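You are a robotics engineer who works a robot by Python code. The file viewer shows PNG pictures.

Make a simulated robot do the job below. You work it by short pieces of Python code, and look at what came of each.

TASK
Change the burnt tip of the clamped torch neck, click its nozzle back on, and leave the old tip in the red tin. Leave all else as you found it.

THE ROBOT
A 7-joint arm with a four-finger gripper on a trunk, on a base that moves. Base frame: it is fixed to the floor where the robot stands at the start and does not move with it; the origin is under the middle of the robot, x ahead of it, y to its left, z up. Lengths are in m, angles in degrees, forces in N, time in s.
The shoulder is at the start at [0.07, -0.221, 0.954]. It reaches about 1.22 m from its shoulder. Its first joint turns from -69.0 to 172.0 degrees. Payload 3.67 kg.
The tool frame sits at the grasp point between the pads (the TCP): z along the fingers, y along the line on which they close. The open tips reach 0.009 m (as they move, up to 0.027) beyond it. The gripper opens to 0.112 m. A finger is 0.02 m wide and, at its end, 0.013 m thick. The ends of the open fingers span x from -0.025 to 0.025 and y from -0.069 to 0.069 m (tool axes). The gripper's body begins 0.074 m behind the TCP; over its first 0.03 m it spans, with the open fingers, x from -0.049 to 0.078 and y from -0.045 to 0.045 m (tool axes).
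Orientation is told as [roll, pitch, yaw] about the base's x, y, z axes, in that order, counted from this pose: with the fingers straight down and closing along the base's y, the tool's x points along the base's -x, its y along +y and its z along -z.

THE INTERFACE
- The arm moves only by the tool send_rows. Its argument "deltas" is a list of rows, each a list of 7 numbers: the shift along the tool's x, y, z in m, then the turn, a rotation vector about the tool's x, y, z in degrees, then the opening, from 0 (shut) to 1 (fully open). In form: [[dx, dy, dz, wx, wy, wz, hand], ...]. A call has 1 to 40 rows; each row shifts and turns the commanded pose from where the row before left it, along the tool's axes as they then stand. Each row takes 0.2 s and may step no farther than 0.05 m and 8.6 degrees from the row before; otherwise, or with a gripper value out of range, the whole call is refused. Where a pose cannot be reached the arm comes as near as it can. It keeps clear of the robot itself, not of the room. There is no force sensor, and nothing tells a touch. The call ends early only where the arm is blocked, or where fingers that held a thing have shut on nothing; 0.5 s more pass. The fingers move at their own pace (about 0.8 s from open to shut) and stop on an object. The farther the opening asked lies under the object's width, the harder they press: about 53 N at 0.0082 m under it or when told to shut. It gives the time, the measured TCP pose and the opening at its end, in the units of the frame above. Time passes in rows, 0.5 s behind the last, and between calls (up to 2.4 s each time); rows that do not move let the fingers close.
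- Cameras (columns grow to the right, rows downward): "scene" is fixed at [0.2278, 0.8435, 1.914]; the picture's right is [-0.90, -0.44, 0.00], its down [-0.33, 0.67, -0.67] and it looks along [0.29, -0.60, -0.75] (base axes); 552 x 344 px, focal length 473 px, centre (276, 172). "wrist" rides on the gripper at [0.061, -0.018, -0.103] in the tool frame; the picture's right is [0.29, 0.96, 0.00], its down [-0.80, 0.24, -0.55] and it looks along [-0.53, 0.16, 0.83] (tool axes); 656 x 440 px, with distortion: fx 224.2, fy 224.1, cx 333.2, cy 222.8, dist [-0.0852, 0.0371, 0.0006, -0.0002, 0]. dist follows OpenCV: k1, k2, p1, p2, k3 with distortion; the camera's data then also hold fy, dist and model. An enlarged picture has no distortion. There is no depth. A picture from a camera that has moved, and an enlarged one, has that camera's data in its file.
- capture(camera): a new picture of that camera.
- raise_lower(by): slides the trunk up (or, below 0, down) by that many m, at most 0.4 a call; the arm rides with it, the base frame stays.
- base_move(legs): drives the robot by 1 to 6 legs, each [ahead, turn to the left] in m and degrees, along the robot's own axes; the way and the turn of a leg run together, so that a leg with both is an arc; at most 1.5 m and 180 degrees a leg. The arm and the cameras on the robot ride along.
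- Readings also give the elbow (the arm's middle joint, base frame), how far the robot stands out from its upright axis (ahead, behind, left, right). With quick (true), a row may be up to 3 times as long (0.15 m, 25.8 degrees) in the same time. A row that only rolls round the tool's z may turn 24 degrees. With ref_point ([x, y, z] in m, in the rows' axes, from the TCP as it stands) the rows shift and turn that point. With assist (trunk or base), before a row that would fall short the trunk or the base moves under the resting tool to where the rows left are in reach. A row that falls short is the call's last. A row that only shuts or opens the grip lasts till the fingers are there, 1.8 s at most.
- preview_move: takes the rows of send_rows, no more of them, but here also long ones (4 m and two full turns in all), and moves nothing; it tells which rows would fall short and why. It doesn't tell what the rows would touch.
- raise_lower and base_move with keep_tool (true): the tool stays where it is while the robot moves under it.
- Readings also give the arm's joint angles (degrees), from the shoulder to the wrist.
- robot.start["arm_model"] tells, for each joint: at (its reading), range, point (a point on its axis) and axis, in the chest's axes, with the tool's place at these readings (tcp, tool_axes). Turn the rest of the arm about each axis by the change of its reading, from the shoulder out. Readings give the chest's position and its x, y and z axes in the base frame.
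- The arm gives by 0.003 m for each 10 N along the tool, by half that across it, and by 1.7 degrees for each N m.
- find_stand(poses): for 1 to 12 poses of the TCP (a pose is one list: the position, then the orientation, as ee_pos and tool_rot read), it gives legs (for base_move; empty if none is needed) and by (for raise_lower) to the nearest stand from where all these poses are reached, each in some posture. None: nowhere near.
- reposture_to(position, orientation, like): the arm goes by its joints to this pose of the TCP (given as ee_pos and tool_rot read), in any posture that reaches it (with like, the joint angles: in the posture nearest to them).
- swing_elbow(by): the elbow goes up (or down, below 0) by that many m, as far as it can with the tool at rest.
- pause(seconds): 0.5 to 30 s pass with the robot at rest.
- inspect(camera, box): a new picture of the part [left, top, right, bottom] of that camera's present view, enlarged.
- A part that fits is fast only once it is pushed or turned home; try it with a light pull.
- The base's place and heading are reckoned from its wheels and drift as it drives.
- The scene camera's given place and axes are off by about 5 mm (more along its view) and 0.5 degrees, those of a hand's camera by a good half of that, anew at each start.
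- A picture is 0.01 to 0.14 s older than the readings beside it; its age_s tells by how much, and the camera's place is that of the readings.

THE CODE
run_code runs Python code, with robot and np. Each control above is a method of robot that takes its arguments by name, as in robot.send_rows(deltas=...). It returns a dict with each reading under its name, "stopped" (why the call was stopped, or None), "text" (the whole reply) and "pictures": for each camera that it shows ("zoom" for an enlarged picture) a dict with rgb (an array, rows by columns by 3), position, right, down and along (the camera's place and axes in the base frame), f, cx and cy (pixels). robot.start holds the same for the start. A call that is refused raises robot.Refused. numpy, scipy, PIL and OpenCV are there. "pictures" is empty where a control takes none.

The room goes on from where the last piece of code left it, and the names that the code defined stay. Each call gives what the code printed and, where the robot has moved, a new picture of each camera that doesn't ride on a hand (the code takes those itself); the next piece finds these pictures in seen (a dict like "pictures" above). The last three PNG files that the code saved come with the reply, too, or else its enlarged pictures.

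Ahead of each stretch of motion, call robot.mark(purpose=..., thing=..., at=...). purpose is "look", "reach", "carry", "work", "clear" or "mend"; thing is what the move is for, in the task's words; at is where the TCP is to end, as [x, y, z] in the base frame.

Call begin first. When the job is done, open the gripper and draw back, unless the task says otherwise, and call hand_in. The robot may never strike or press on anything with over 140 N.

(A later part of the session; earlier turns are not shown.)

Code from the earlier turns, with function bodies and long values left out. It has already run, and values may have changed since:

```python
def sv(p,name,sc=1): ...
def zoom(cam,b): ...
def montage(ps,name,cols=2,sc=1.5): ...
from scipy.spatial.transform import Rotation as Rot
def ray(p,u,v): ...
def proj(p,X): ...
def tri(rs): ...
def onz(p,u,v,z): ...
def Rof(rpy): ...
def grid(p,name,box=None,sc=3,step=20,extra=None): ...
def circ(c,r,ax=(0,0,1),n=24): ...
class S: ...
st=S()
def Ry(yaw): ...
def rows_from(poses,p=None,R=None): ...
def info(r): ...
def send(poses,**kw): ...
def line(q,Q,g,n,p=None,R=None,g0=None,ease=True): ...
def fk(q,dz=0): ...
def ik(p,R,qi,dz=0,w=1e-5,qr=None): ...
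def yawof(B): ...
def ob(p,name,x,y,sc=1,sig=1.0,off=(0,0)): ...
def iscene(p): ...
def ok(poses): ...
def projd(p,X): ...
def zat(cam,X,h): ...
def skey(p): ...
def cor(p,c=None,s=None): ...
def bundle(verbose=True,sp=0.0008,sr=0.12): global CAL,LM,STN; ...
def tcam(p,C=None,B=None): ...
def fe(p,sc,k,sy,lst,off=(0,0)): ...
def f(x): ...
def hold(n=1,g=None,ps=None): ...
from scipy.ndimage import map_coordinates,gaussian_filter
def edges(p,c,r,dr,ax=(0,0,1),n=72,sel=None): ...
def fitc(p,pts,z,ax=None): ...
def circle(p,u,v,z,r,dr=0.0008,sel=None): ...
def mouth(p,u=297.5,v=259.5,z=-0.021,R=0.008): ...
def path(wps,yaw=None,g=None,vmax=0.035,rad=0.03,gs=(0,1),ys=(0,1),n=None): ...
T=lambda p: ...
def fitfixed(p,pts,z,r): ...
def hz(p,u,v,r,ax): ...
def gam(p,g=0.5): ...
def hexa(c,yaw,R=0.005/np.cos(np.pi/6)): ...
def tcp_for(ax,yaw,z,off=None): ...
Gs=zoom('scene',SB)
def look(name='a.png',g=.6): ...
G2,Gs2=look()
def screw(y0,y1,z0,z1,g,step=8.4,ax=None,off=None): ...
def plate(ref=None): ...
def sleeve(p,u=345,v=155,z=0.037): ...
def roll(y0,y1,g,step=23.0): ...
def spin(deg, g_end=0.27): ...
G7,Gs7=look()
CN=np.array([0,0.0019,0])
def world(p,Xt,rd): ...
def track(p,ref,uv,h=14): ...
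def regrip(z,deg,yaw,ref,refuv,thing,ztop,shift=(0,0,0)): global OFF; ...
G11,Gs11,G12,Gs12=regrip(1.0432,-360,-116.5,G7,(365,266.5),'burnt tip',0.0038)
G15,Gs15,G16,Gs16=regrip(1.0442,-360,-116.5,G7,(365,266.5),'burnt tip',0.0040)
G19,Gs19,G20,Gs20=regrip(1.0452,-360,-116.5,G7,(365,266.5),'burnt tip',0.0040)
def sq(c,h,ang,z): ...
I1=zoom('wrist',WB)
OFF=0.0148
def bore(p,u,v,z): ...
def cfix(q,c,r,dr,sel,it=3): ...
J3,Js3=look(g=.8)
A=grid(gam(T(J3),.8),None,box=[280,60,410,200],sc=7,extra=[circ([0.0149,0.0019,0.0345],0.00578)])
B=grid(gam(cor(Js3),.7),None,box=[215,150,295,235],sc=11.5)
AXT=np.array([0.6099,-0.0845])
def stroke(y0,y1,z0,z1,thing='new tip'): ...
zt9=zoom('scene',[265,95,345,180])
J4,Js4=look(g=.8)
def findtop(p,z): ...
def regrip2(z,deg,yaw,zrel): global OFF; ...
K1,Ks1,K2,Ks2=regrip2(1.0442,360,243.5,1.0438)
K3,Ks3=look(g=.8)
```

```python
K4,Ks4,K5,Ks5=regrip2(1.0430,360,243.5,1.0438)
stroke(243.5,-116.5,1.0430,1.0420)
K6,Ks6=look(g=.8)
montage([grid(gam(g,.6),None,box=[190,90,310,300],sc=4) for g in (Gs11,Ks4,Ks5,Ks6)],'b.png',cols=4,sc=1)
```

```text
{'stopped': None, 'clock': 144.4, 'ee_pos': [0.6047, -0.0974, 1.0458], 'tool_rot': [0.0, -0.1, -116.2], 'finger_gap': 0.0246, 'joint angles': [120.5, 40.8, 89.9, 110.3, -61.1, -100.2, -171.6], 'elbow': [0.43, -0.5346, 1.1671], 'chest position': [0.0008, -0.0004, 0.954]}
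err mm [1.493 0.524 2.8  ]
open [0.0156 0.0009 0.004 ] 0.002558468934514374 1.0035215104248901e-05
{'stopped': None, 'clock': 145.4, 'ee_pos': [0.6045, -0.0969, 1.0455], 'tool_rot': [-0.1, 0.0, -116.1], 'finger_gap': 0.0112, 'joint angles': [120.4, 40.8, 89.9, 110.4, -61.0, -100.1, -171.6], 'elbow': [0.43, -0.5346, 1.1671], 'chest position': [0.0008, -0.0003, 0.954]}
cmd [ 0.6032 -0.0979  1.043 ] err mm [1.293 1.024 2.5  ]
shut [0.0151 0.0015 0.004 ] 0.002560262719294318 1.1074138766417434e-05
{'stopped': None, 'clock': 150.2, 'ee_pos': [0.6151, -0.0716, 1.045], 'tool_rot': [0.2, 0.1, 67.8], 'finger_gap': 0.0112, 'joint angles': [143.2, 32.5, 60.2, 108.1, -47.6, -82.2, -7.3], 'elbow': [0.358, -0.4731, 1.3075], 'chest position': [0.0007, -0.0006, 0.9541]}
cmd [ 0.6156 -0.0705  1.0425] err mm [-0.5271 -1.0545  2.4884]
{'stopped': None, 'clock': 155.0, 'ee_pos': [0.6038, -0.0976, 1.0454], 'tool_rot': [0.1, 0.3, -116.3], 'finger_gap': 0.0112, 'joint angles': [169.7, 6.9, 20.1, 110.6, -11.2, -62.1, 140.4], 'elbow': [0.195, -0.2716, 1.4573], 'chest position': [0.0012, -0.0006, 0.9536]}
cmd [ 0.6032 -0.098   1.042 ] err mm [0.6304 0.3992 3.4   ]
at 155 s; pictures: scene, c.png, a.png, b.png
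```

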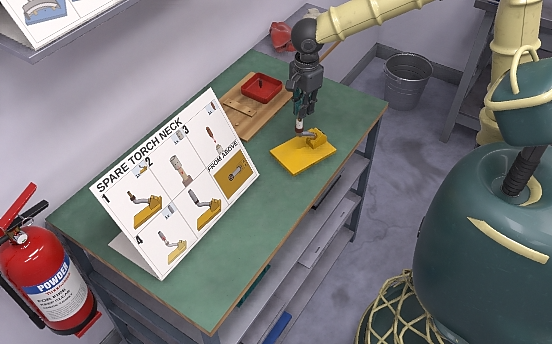

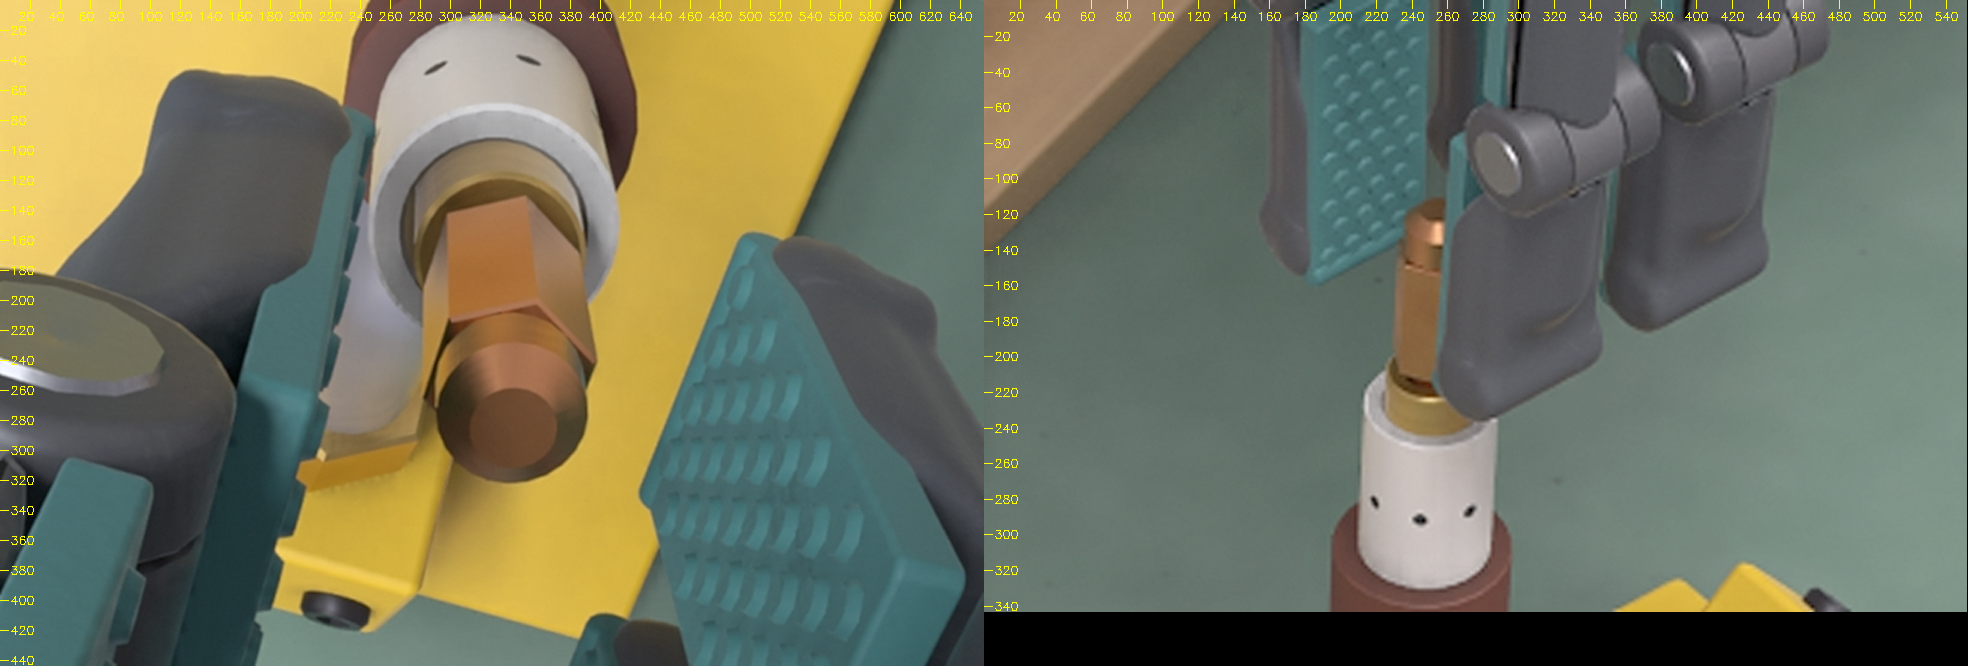

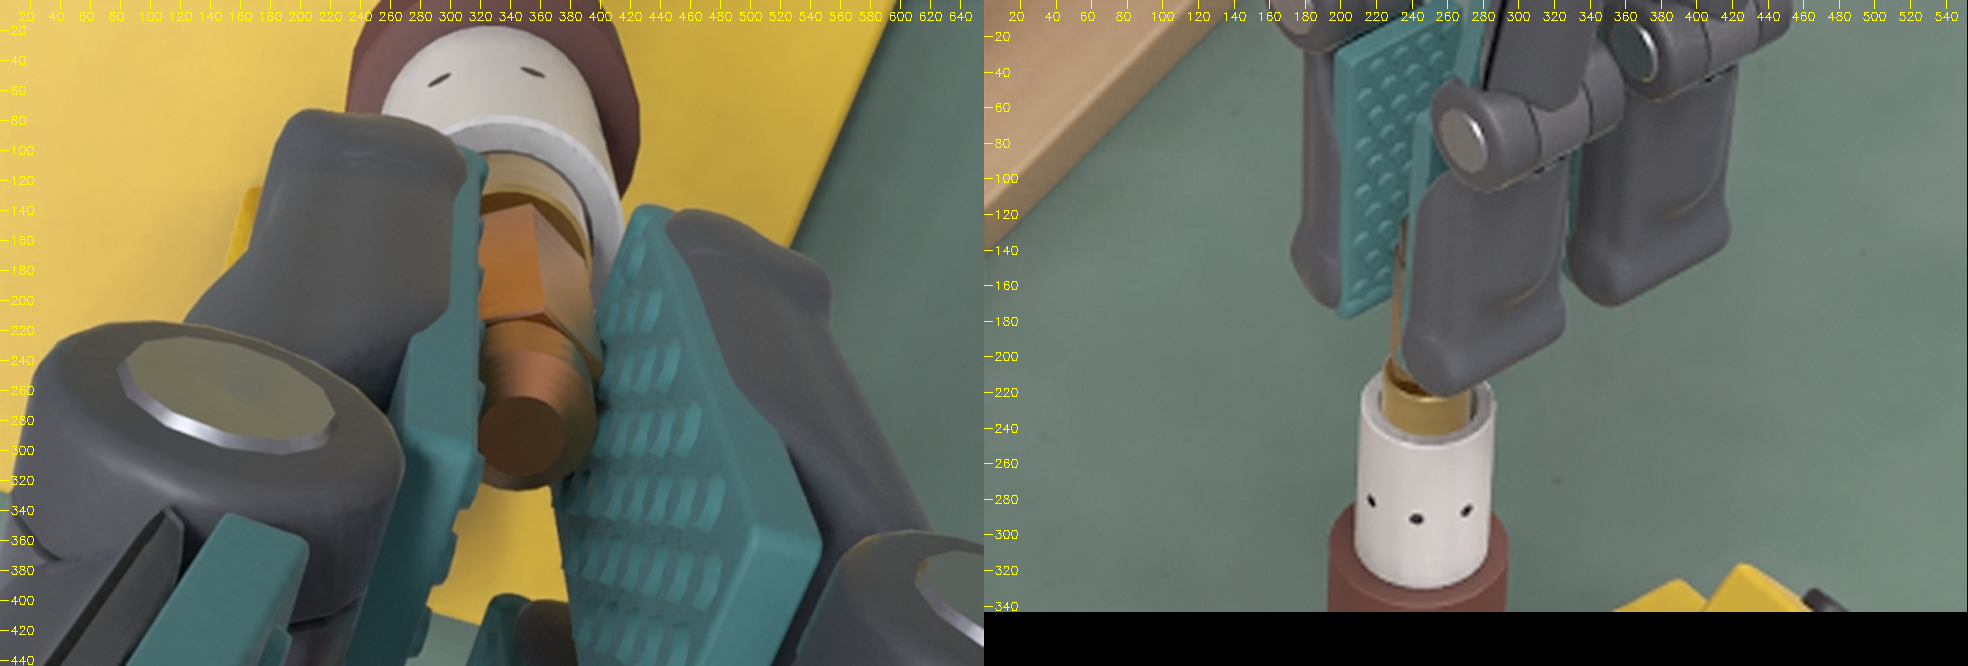

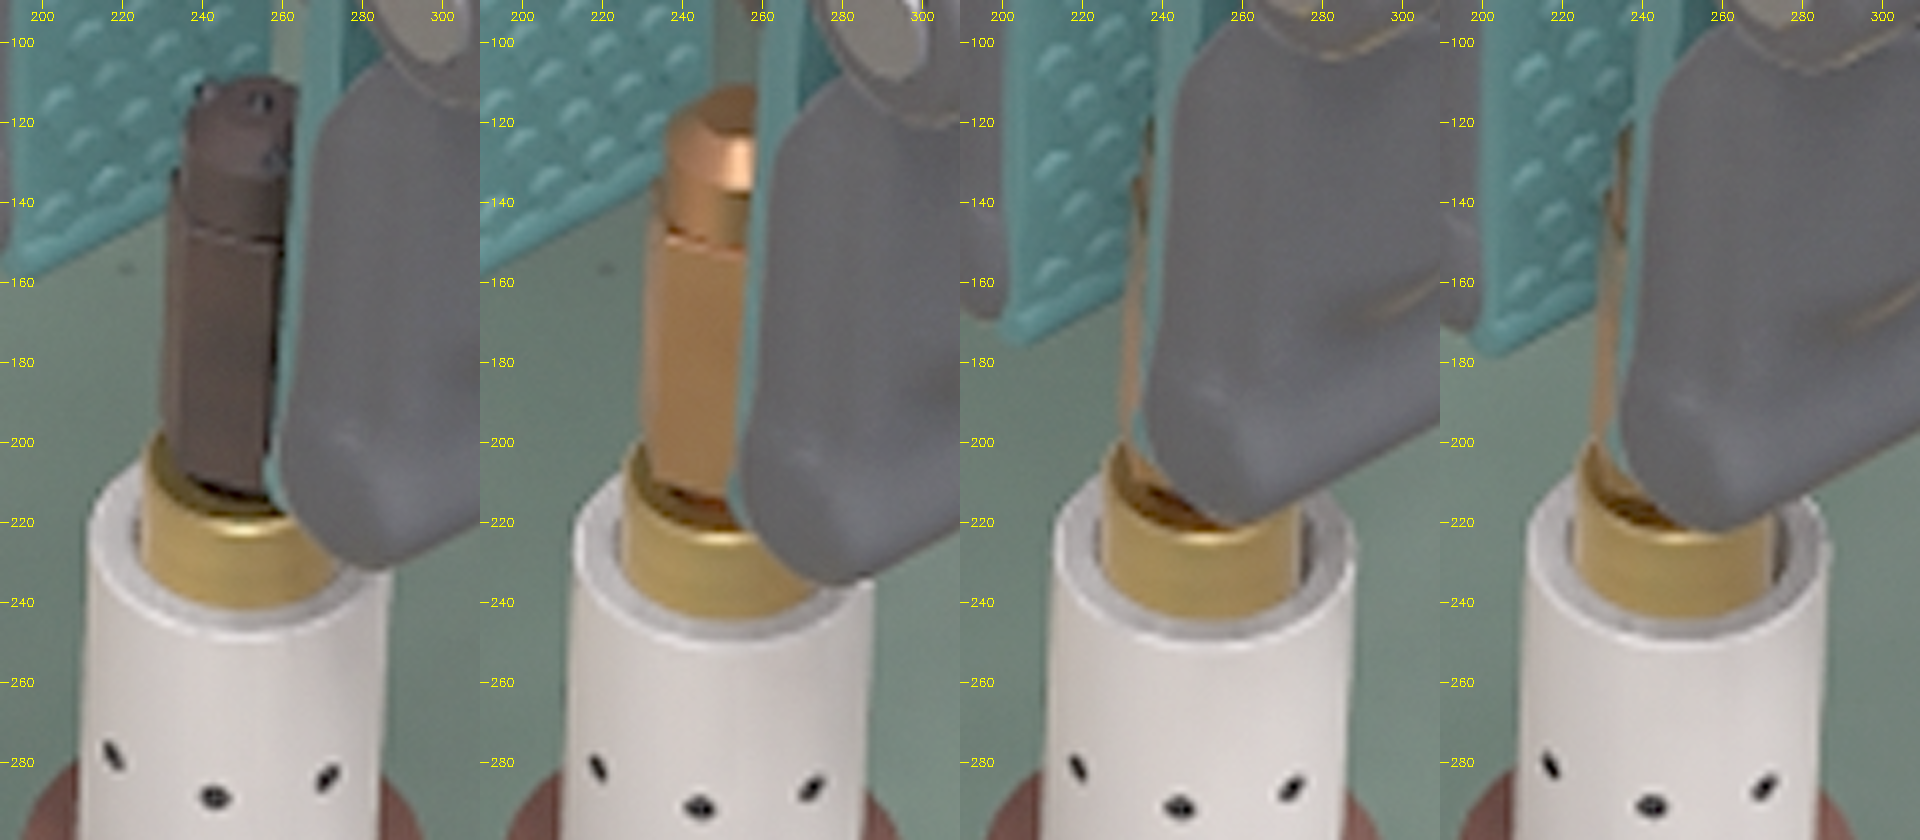

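```python
st.p=st.p+[0.0007,0.0003,0.0028]; st.R=Ry(-116.3); AXT=np.array([0.6104,-0.0844])
K7,Ks7,K8,Ks8=regrip2(1.0420,360,243.7,1.0450)
montage([grid(gam(g,.6),None,box=[205,100,295,300],sc=5) for g in (Gs,Gs7,Ks7,Ks4)],'a.png',cols=4,sc=1)
def vedge(p,u0,u1,v0,v1):
    im=p['rgb'][v0:v1,u0:u1].astype(float).mean(1); g=np.linalg.norm(np.diff(im,axis=0),axis=1); j=g.argmax(); a,b=max(0,j-2),j+3; return v0+0.5+(np.arange(len(g))[a:b]*g[a:b]**2).sum()/(g[a:b]**2).sum()
def hl(p):
    im=p['rgb'][212:232,240:262].astype(float).sum(2); w=np.clip(im-0.8*im.max(),0,None); V,U=np.mgrid[212:232,240:262]; return (U*w).sum()/w.sum(),(V*w).sum()/w.sum()
for n,g in [('old0',Gs),('old.92',Gs7),('old1.92',Gs11),('old2.92',Gs15),('old3.92',Gs19),('new1',Ks1),('new2',Ks4),('new3',Ks7)]:
    u,v=hl(g); e=vedge(g,int(round(u))+1,int(round(u))+6,100,120); print(n,round(u,2),round(v,2),round(e,2),round(v-e,2))
```

```text
{'stopped': None, 'clock': 159.9, 'ee_pos': [0.605, -0.0972, 1.0426], 'tool_rot': [0.0, -0.2, -116.1], 'finger_gap': 0.0248, 'joint angles': [120.8, 40.8, 89.1, 110.6, -61.1, -99.7, -171.8], 'elbow': [0.4293, -0.5364, 1.1693], 'chest position': [0.0008, -0.0006, 0.9542]}
err mm [1.2461 0.6473 0.6   ]
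open [0.0147 0.0021 0.004 ] 0.002621993621121805 9.27027316507175e-06
{'stopped': None, 'clock': 160.9, 'ee_pos': [0.6035, -0.0976, 1.0435], 'tool_rot': [0.0, -0.2, -116.2], 'finger_gap': 0.0111, 'joint angles': [120.2, 40.8, 90.0, 110.6, -61.4, -100.2, -171.5], 'elbow': [0.4278, -0.5317, 1.164], 'chest position': [0.0009, -0.0005, 0.9539]}
cmd [ 0.6038 -0.0978  1.042 ] err mm [-0.2539  0.2473  1.5   ]
shut [0.0151 0.0017 0.004 ] 0.002591823613348398 9.370146018561473e-06
old0 250.66 221.05 113.92 107.13
old.92 249.61 220.6 110.35 110.25
old1.92 250.36 222.01 108.49 113.52
old2.92 249.96 224.0 102.21 121.79
old3.92 250.23 224.01 104.56 119.45
new1 249.66 224.21 107.7 116.51
new2 249.63 224.15 110.58 113.57
new3 248.19 224.03 113.79 110.24
at 161 s; pictures: scene, c.png, b.png, a.png
```

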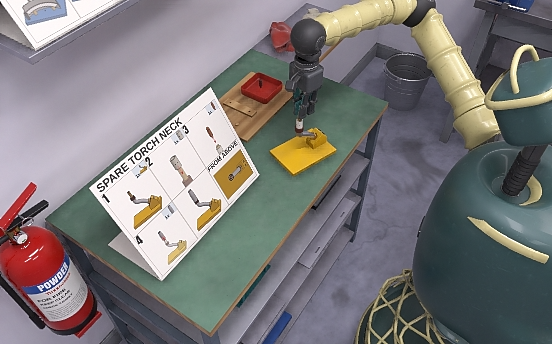

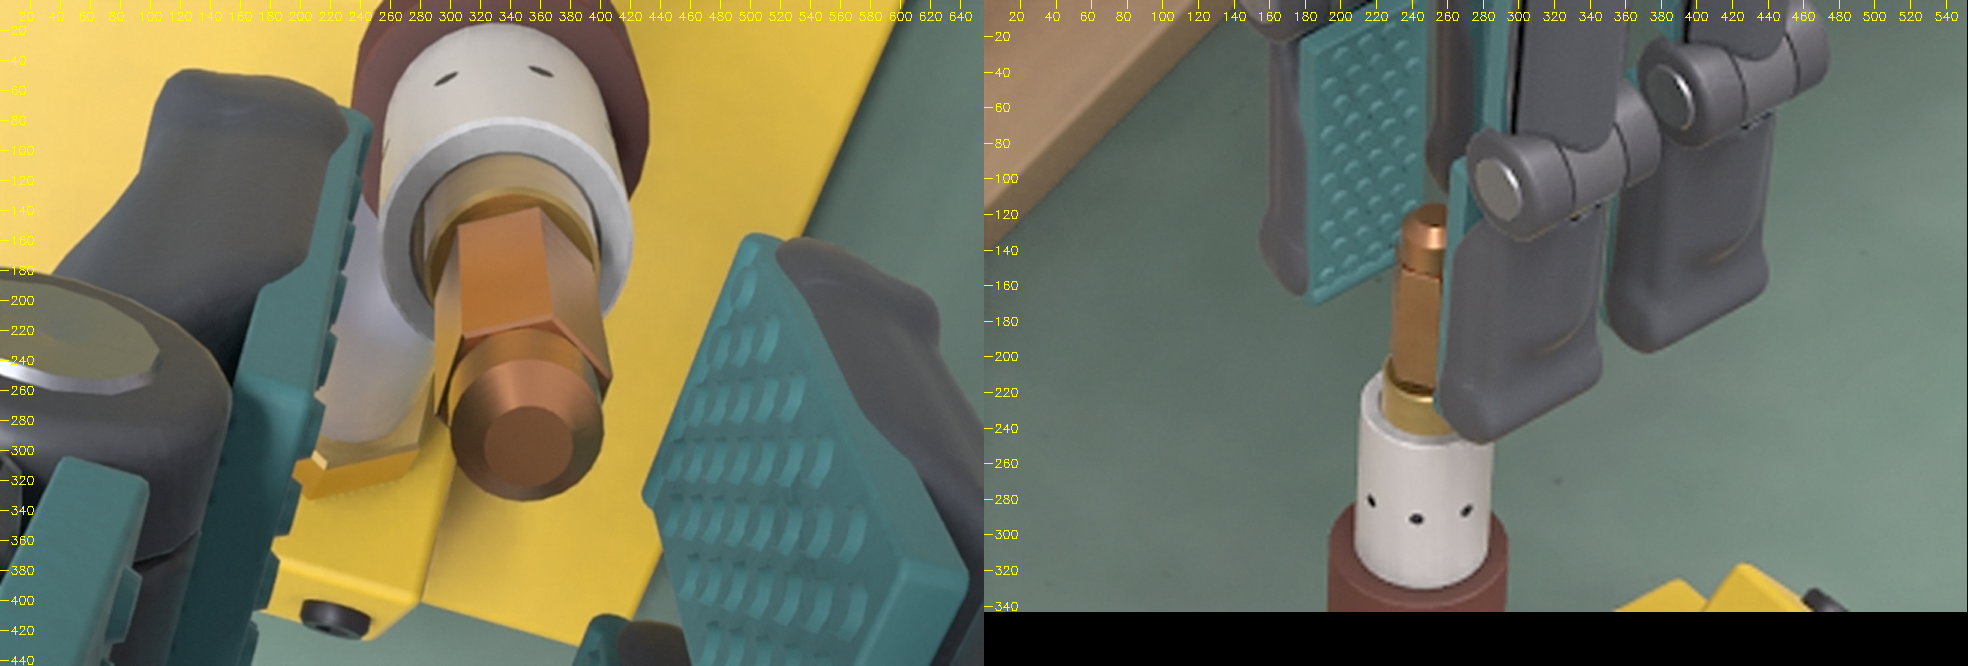

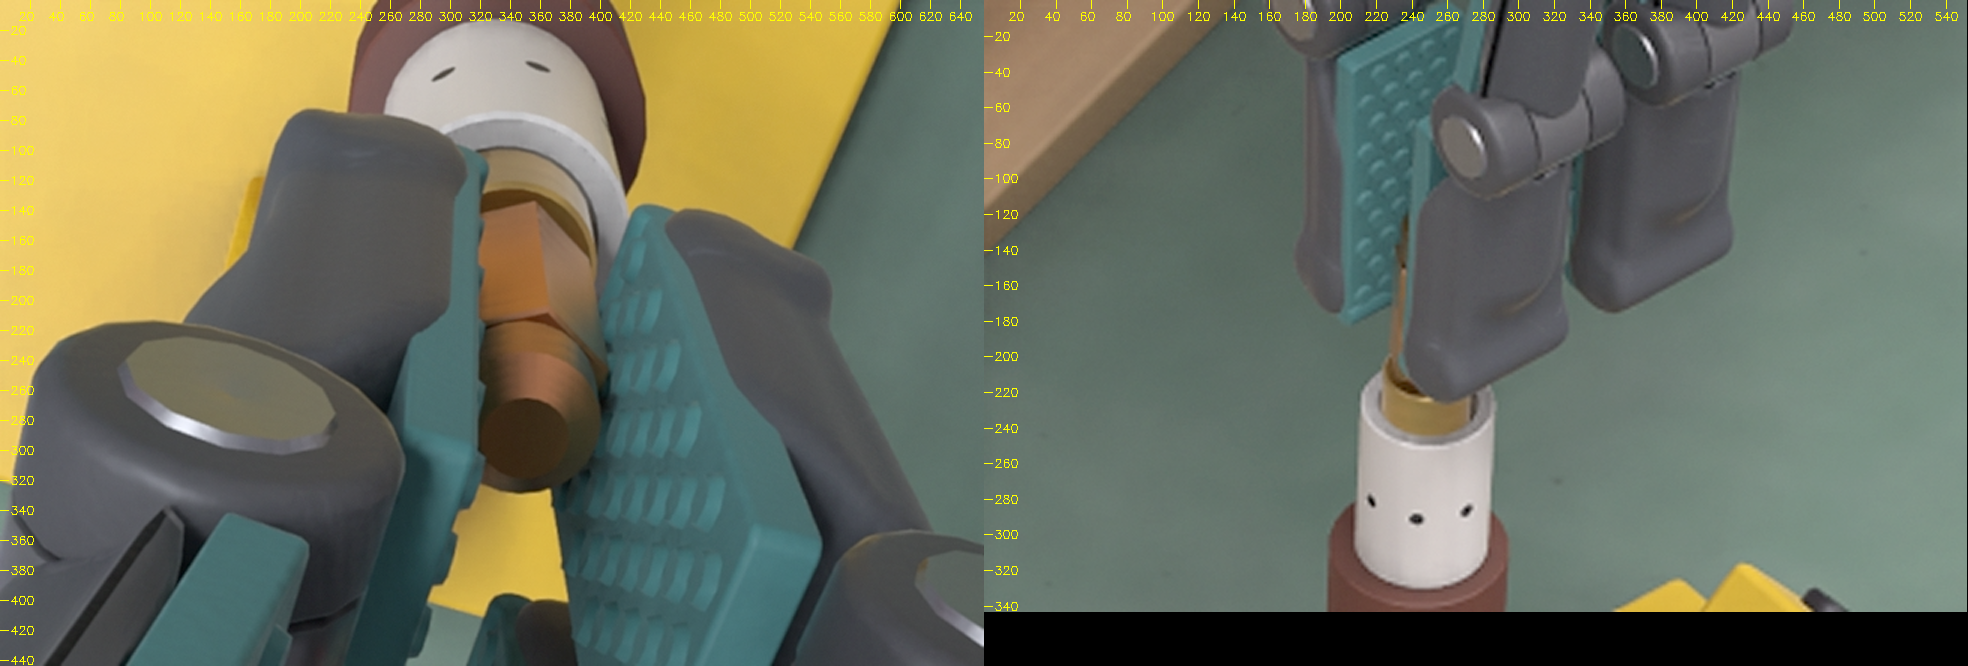

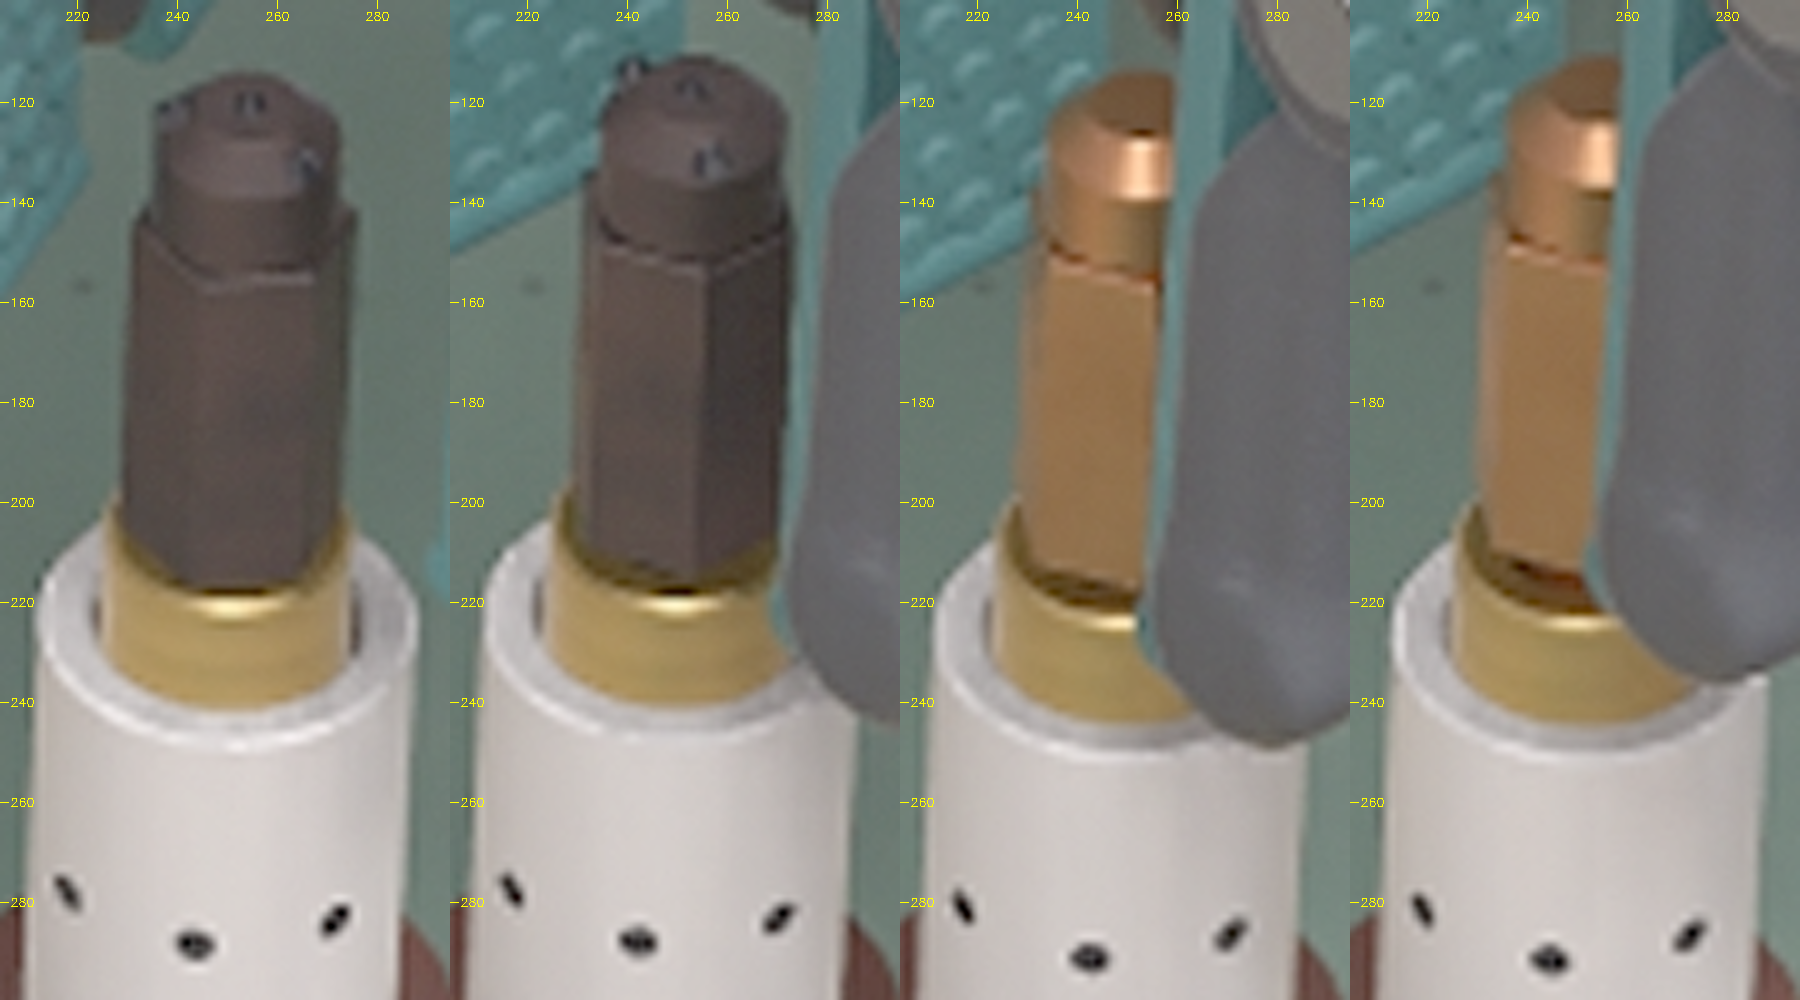

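```python
zt11=zoom('scene',[265,95,345,180])
stroke(243.7,-66.3,1.0422,1.0414)
L1,Ls1=look(g=.8); zt12=plate(zt11)
montage([grid(gam(g,.8),None,box=[290,90,420,330],sc=3.6) for g in (K8,L1)]+[grid(gam(g,.6),None,box=[190,80,320,320],sc=3.6) for g in (Gs2,Ls1)],'b.png',cols=4,sc=1)
def gap(g):
    u,v=hl(g); e=vedge(g,int(round(u))+1,int(round(u))+6,109,122); return round(u,2),round(v,2),round(e,2),round(v-e,2)
print(gap(Gs),gap(Ls1))
```

```text
{'stopped': None, 'clock': 168.7, 'ee_pos': [0.6163, -0.0985, 1.0419], 'tool_rot': [0.1, 0.3, -66.6], 'finger_gap': 0.0111, 'joint angles': [163.7, 16.6, 29.3, 109.2, -24.0, -65.9, 102.3], 'elbow': [0.2413, -0.3513, 1.4291], 'chest position': [0.001, -0.0, 0.9538]}
cmd [ 0.6165 -0.0983  1.0414] err mm [-0.1861 -0.2355  0.5   ]
(np.float64(250.66), np.float64(221.05), np.float64(113.92), np.float64(107.13)) (np.float64(248.77), np.float64(224.08), np.float64(116.16), np.float64(107.92))
at 169 s; pictures: scene, a.png, p.png, b.png
```

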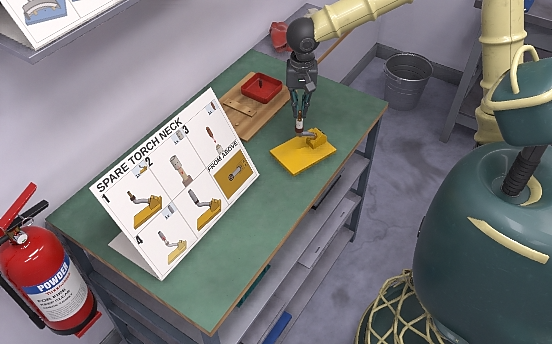

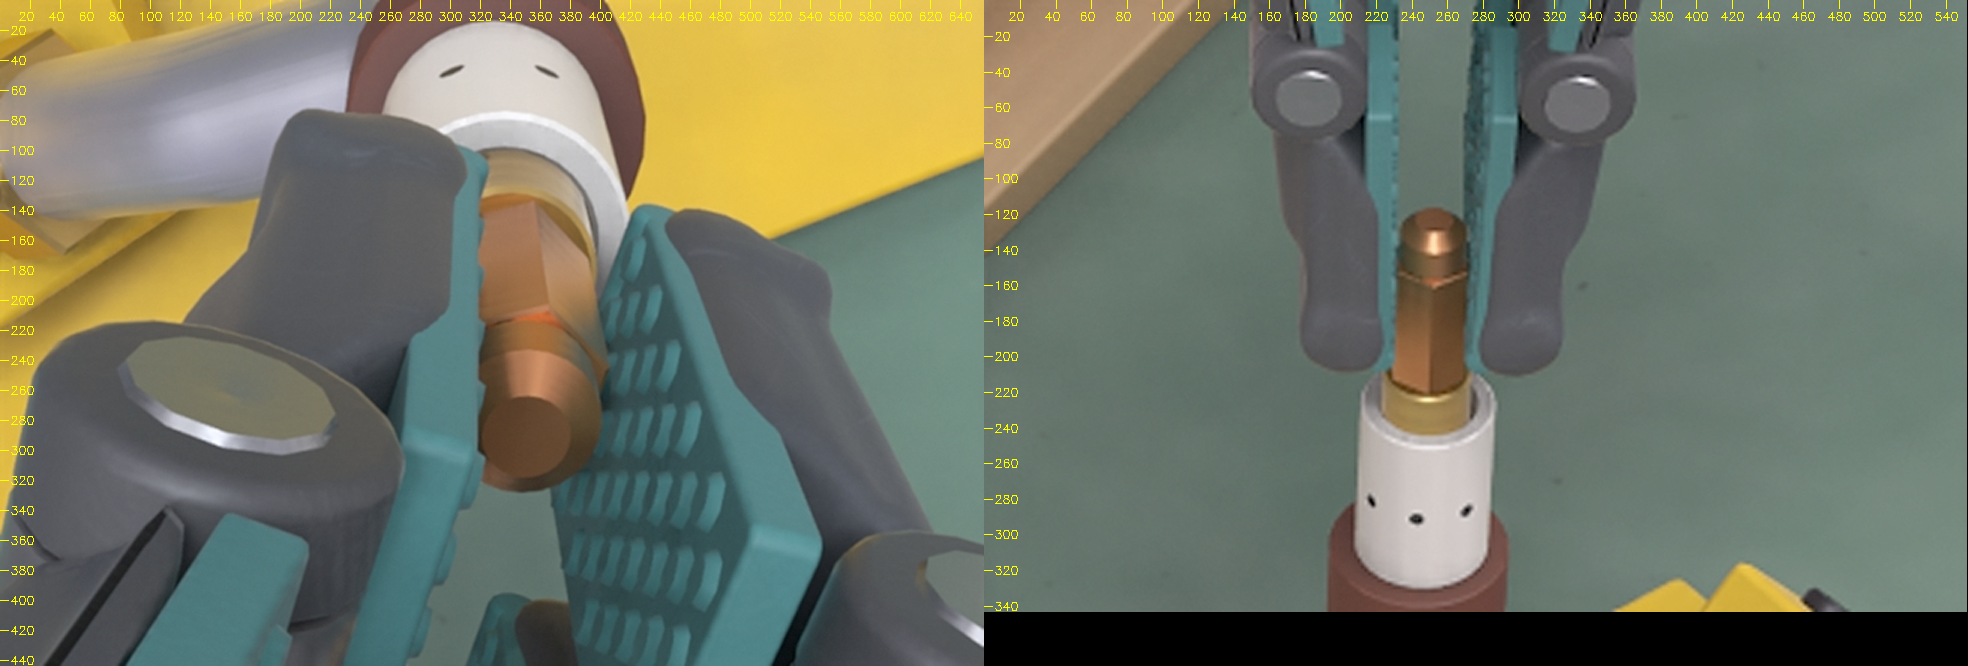

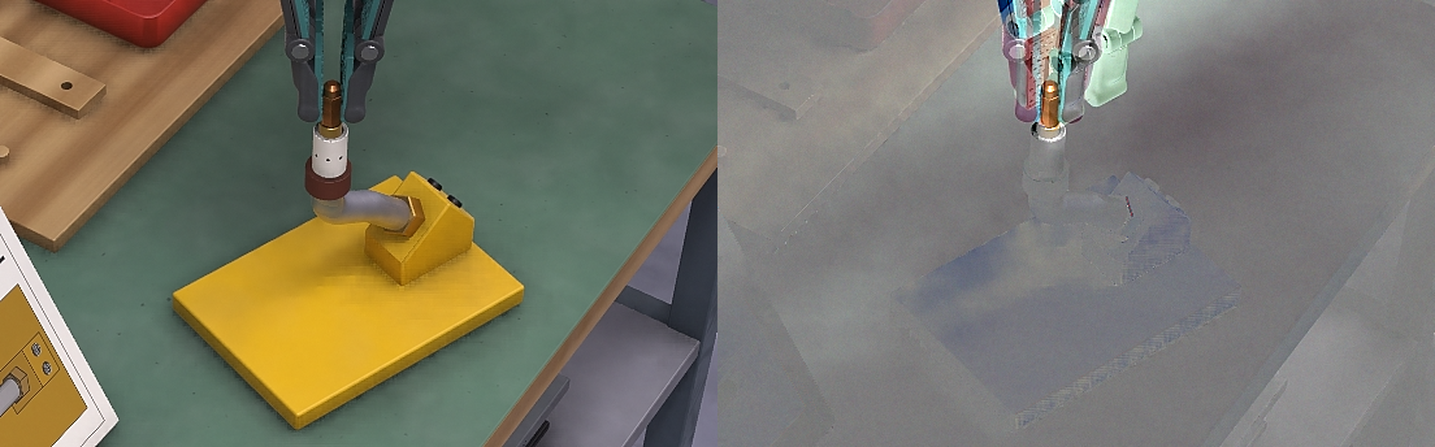

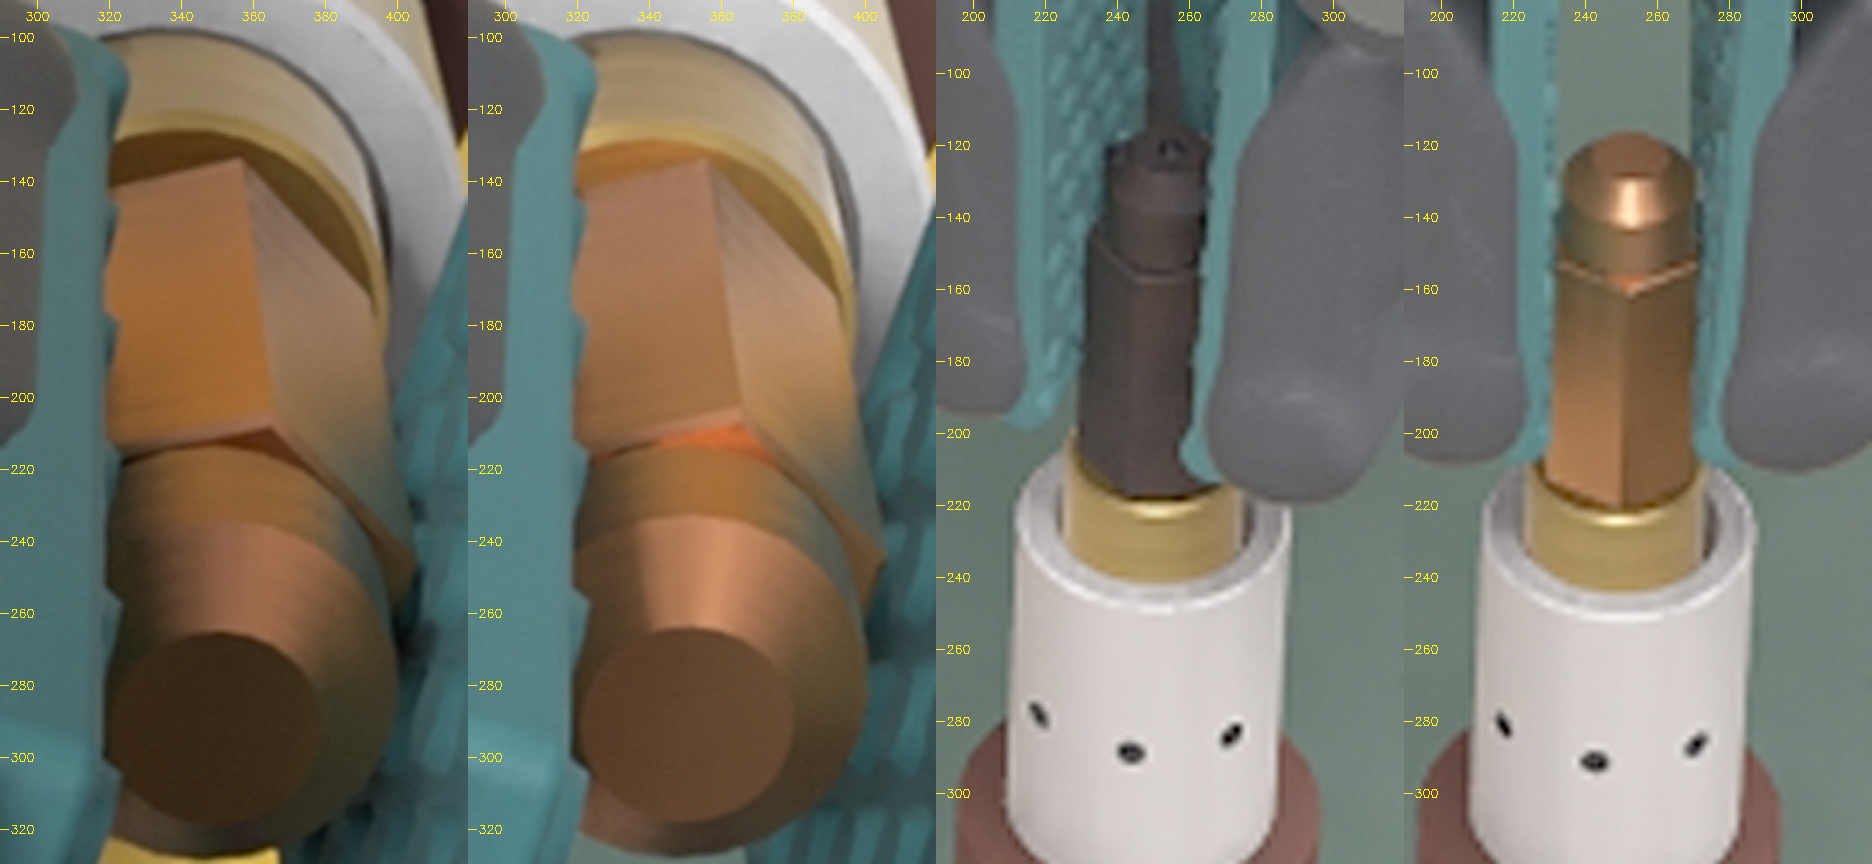

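```python
def corner_u(p):
    im=p['rgb'][160:190].astype(float); us=[]
    for k in range(30):
        g=np.linalg.norm(np.diff(gaussian_filter(im[k,335:385],(1,0)),axis=0),axis=1); us.append(335.5+g.argmax()-0.115*(k-15))
    return np.median(us)
def plateshift(z,ref):
    return [track(z,ref,uv,h=12)[0]-uv for uv in (np.array([134,230]),np.array([230,324]),np.array([400,224]))]
print(corner_u(K8),corner_u(L1))
yaw=-66.3; Ls=[]
def tighten(n,step=16):
    global yaw
    for k in range(n):
        stroke(yaw,yaw-step,1.0413,1.0413); yaw-=step
        a,b=look(g=.8); z=plate(zt12); sh=plateshift(z,zt12); lag=(st.r['tool_rot'][2]-yaw+180)%360-180; cu=corner_u(a); Ls.append((a,b))
        print('>>',yaw,'lag',round(lag,2),'gap',st.r['finger_gap'],'corner',cu,'plate',sh)
        if lag>0.7 or st.r['finger_gap']>0.01135 or np.abs(sh).max()>0.7 or abs(cu-corner_u(L1))>2: break
tighten(4)
montage([grid(gam(g,.8),None,box=[290,90,420,330],sc=3) for g in [L1]+[l[0] for l in Ls]],'b.png',cols=5,sc=1)
```

```text
361.9425 361.9425
{'stopped': None, 'clock': 169.5, 'ee_pos': [0.6109, -0.0989, 1.0423], 'tool_rot': [0.3, 0.2, -82.4], 'finger_gap': 0.0111, 'joint angles': [166.1, 13.4, 25.9, 109.8, -19.9, -64.1, 114.3], 'elbow': [0.2253, -0.3241, 1.4374], 'chest position': [0.0011, -0.0004, 0.9535]}
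cmd [ 0.6124 -0.0994  1.0413] err mm [-1.5287  0.5049  1.    ]
>> -82.3 lag -0.1 gap 0.0111 corner 361.9075 plate [array([0.0055, 0.0305]), array([-0.0071, -0.0308]), array([-0.0025,  0.0025])]
{'stopped': None, 'clock': 170.3, 'ee_pos': [0.6085, -0.0999, 1.0425], 'tool_rot': [0.1, 0.1, -98.2], 'finger_gap': 0.0111, 'joint angles': [167.9, 9.8, 22.5, 110.3, -15.2, -62.8, 125.8], 'elbow': [0.2113, -0.2955, 1.4524], 'chest position': [0.0007, -0.0002, 0.9543]}
cmd [ 0.6082 -0.0994  1.0413] err mm [ 0.2858 -0.5171  1.2   ]
>> -98.3 lag 0.1 gap 0.0111 corner 361.6325 plate [array([-0.0474,  0.0473]), array([-0.0424, -0.0089]), array([-0.008 , -0.0048])]
{'stopped': None, 'clock': 171.0, 'ee_pos': [0.6043, -0.0977, 1.0414], 'tool_rot': [0.1, 0.1, -114.1], 'finger_gap': 0.0111, 'joint angles': [169.7, 6.6, 19.7, 110.9, -10.8, -61.6, 137.6], 'elbow': [0.1984, -0.2664, 1.4569], 'chest position': [0.0002, 0.0012, 0.9546]}
cmd [ 0.6042 -0.0982  1.0413] err mm [0.1309 0.5    0.1   ]
>> -114.3 lag 0.2 gap 0.0111 corner 361.51750000000004 plate [array([-0.0238,  0.0296]), array([-0.0135, -0.0178]), array([-0.0181,  0.0066])]
{'stopped': None, 'clock': 171.9, 'ee_pos': [0.6013, -0.0959, 1.0427], 'tool_rot': [0.0, 0.1, -129.9], 'finger_gap': 0.011, 'joint angles': [169.7, 7.1, 20.4, 111.2, -11.5, -61.9, 154.5], 'elbow': [0.196, -0.2746, 1.4584], 'chest position': [-0.0001, 0.0012, 0.9544]}
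cmd [ 0.6006 -0.0959  1.0413] err mm [0.6933 0.0479 1.4   ]
>> -130.3 lag 0.4 gap 0.011 corner 353.1725 plate [array([-0.0002,  0.0231]), array([-0.0252, -0.0121]), array([-0.0188,  0.0088])]
at 172 s; pictures: scene, a.png, p.png, b.png
```

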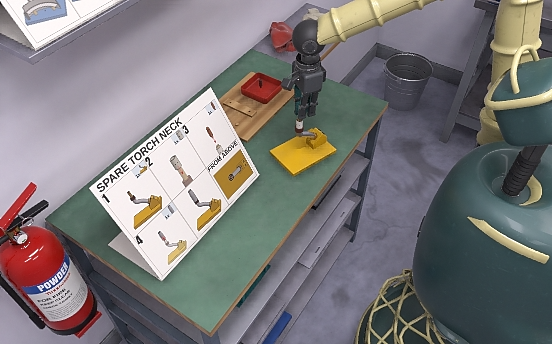

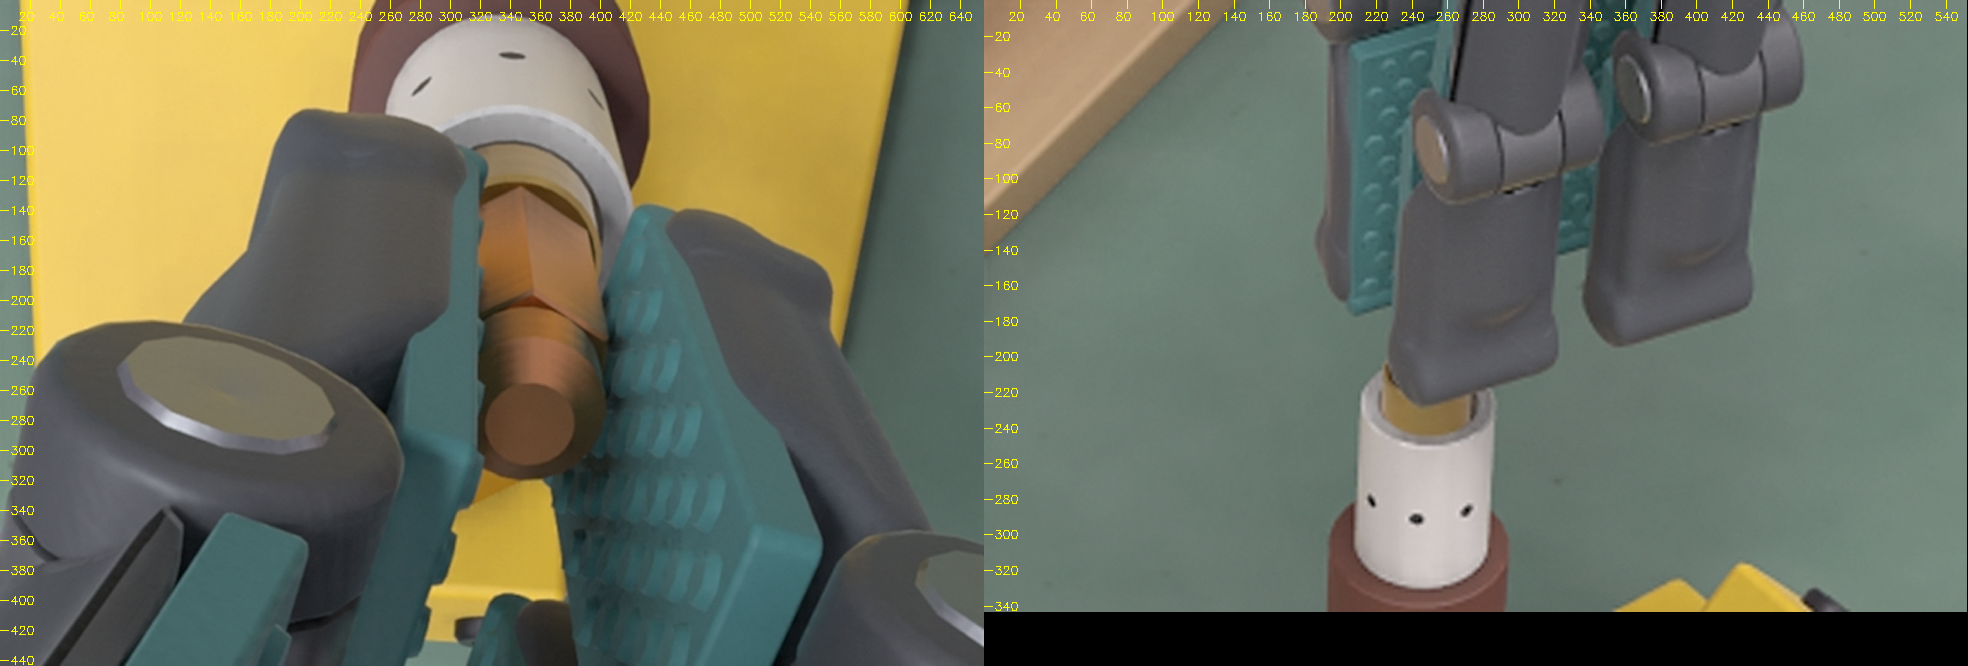

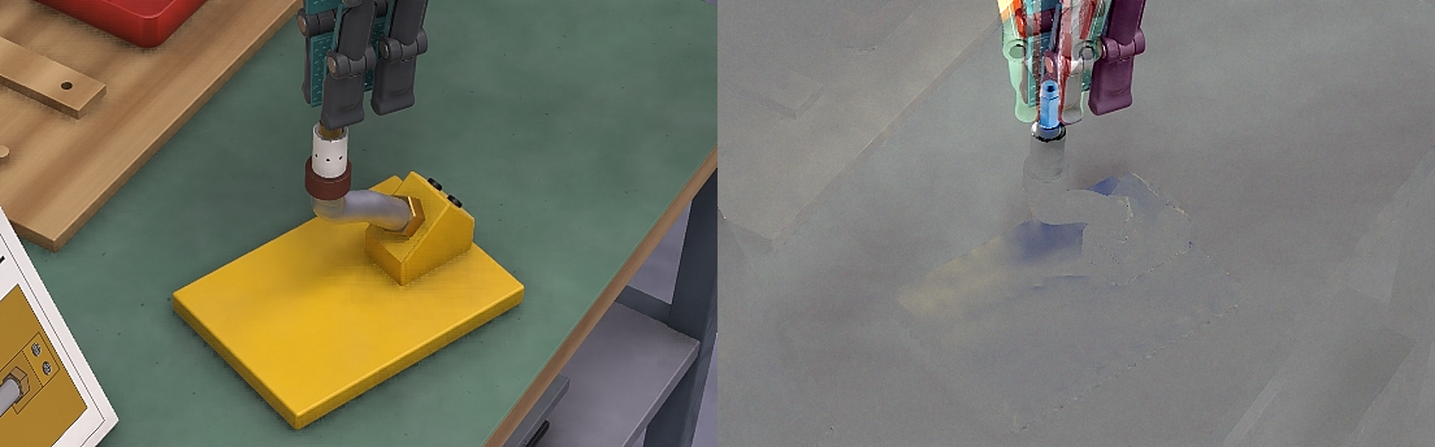

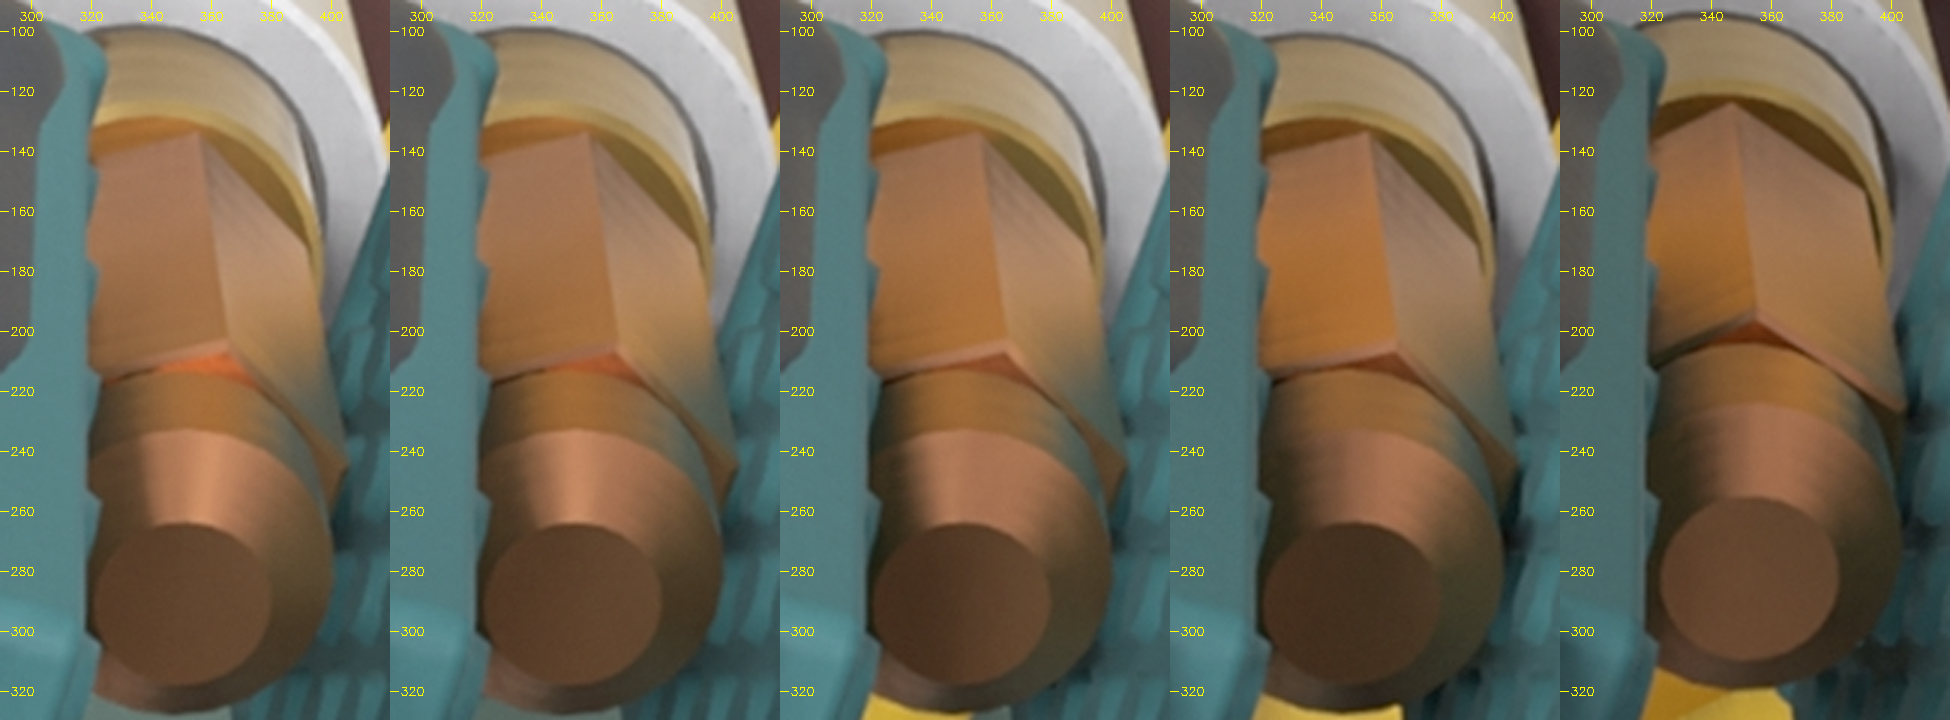

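```python
OFF=0.0156
tighten(1,step=7)
a0,b0=Ls[-1]
robot.mark(purpose='work',thing='new tip',at=(st.p+[0,0,0.0032]).tolist())
send(line(st.p+[0,0,0.0032],st.R,0,2,ease=False))
M1,Ms1=look(g=.8); z=plate(zt12); print(plateshift(z,zt12))
montage([grid(gam(g,.8),None,box=[290,90,420,330],sc=3.5) for g in [Ls[-3][0],Ls[-2][0],Ls[-1][0],M1]],'b.png',cols=4,sc=1)
```

```text
{'stopped': None, 'clock': 172.6, 'ee_pos': [0.5998, -0.0961, 1.0428], 'tool_rot': [-0.1, 0.0, -137.2], 'finger_gap': 0.0109, 'joint angles': [169.7, 7.5, 20.9, 111.3, -11.9, -62.2, 162.2], 'elbow': [0.195, -0.276, 1.4593], 'chest position': [0.0003, 0.0005, 0.9536]}
cmd [ 0.5989 -0.095   1.0413] err mm [ 0.8647 -1.1207  1.5   ]
>> -137.3 lag 0.1 gap 0.0109 corner 347.0 plate [array([0.0058, 0.0125]), array([-0.0207, -0.0111]), array([-0.0166,  0.0008])]
{'stopped': None, 'clock': 173.1, 'ee_pos': [0.5999, -0.096, 1.0429], 'tool_rot': [-0.1, -0.2, -137.1], 'finger_gap': 0.0109, 'joint angles': [169.4, 8.0, 21.4, 111.2, -12.6, -62.4, 163.0], 'elbow': [0.1985, -0.2786, 1.4579], 'chest position': [0.0008, 0.0004, 0.9546]}
cmd [ 0.5989 -0.095   1.0445] err mm [ 0.9647 -1.0207 -1.6   ]
[array([0.0082, 0.0177]), array([-0.0308, -0.0155]), array([-0.0151,  0.0048])]
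at 173 s; pictures: scene, a.png, p.png, b.png
```

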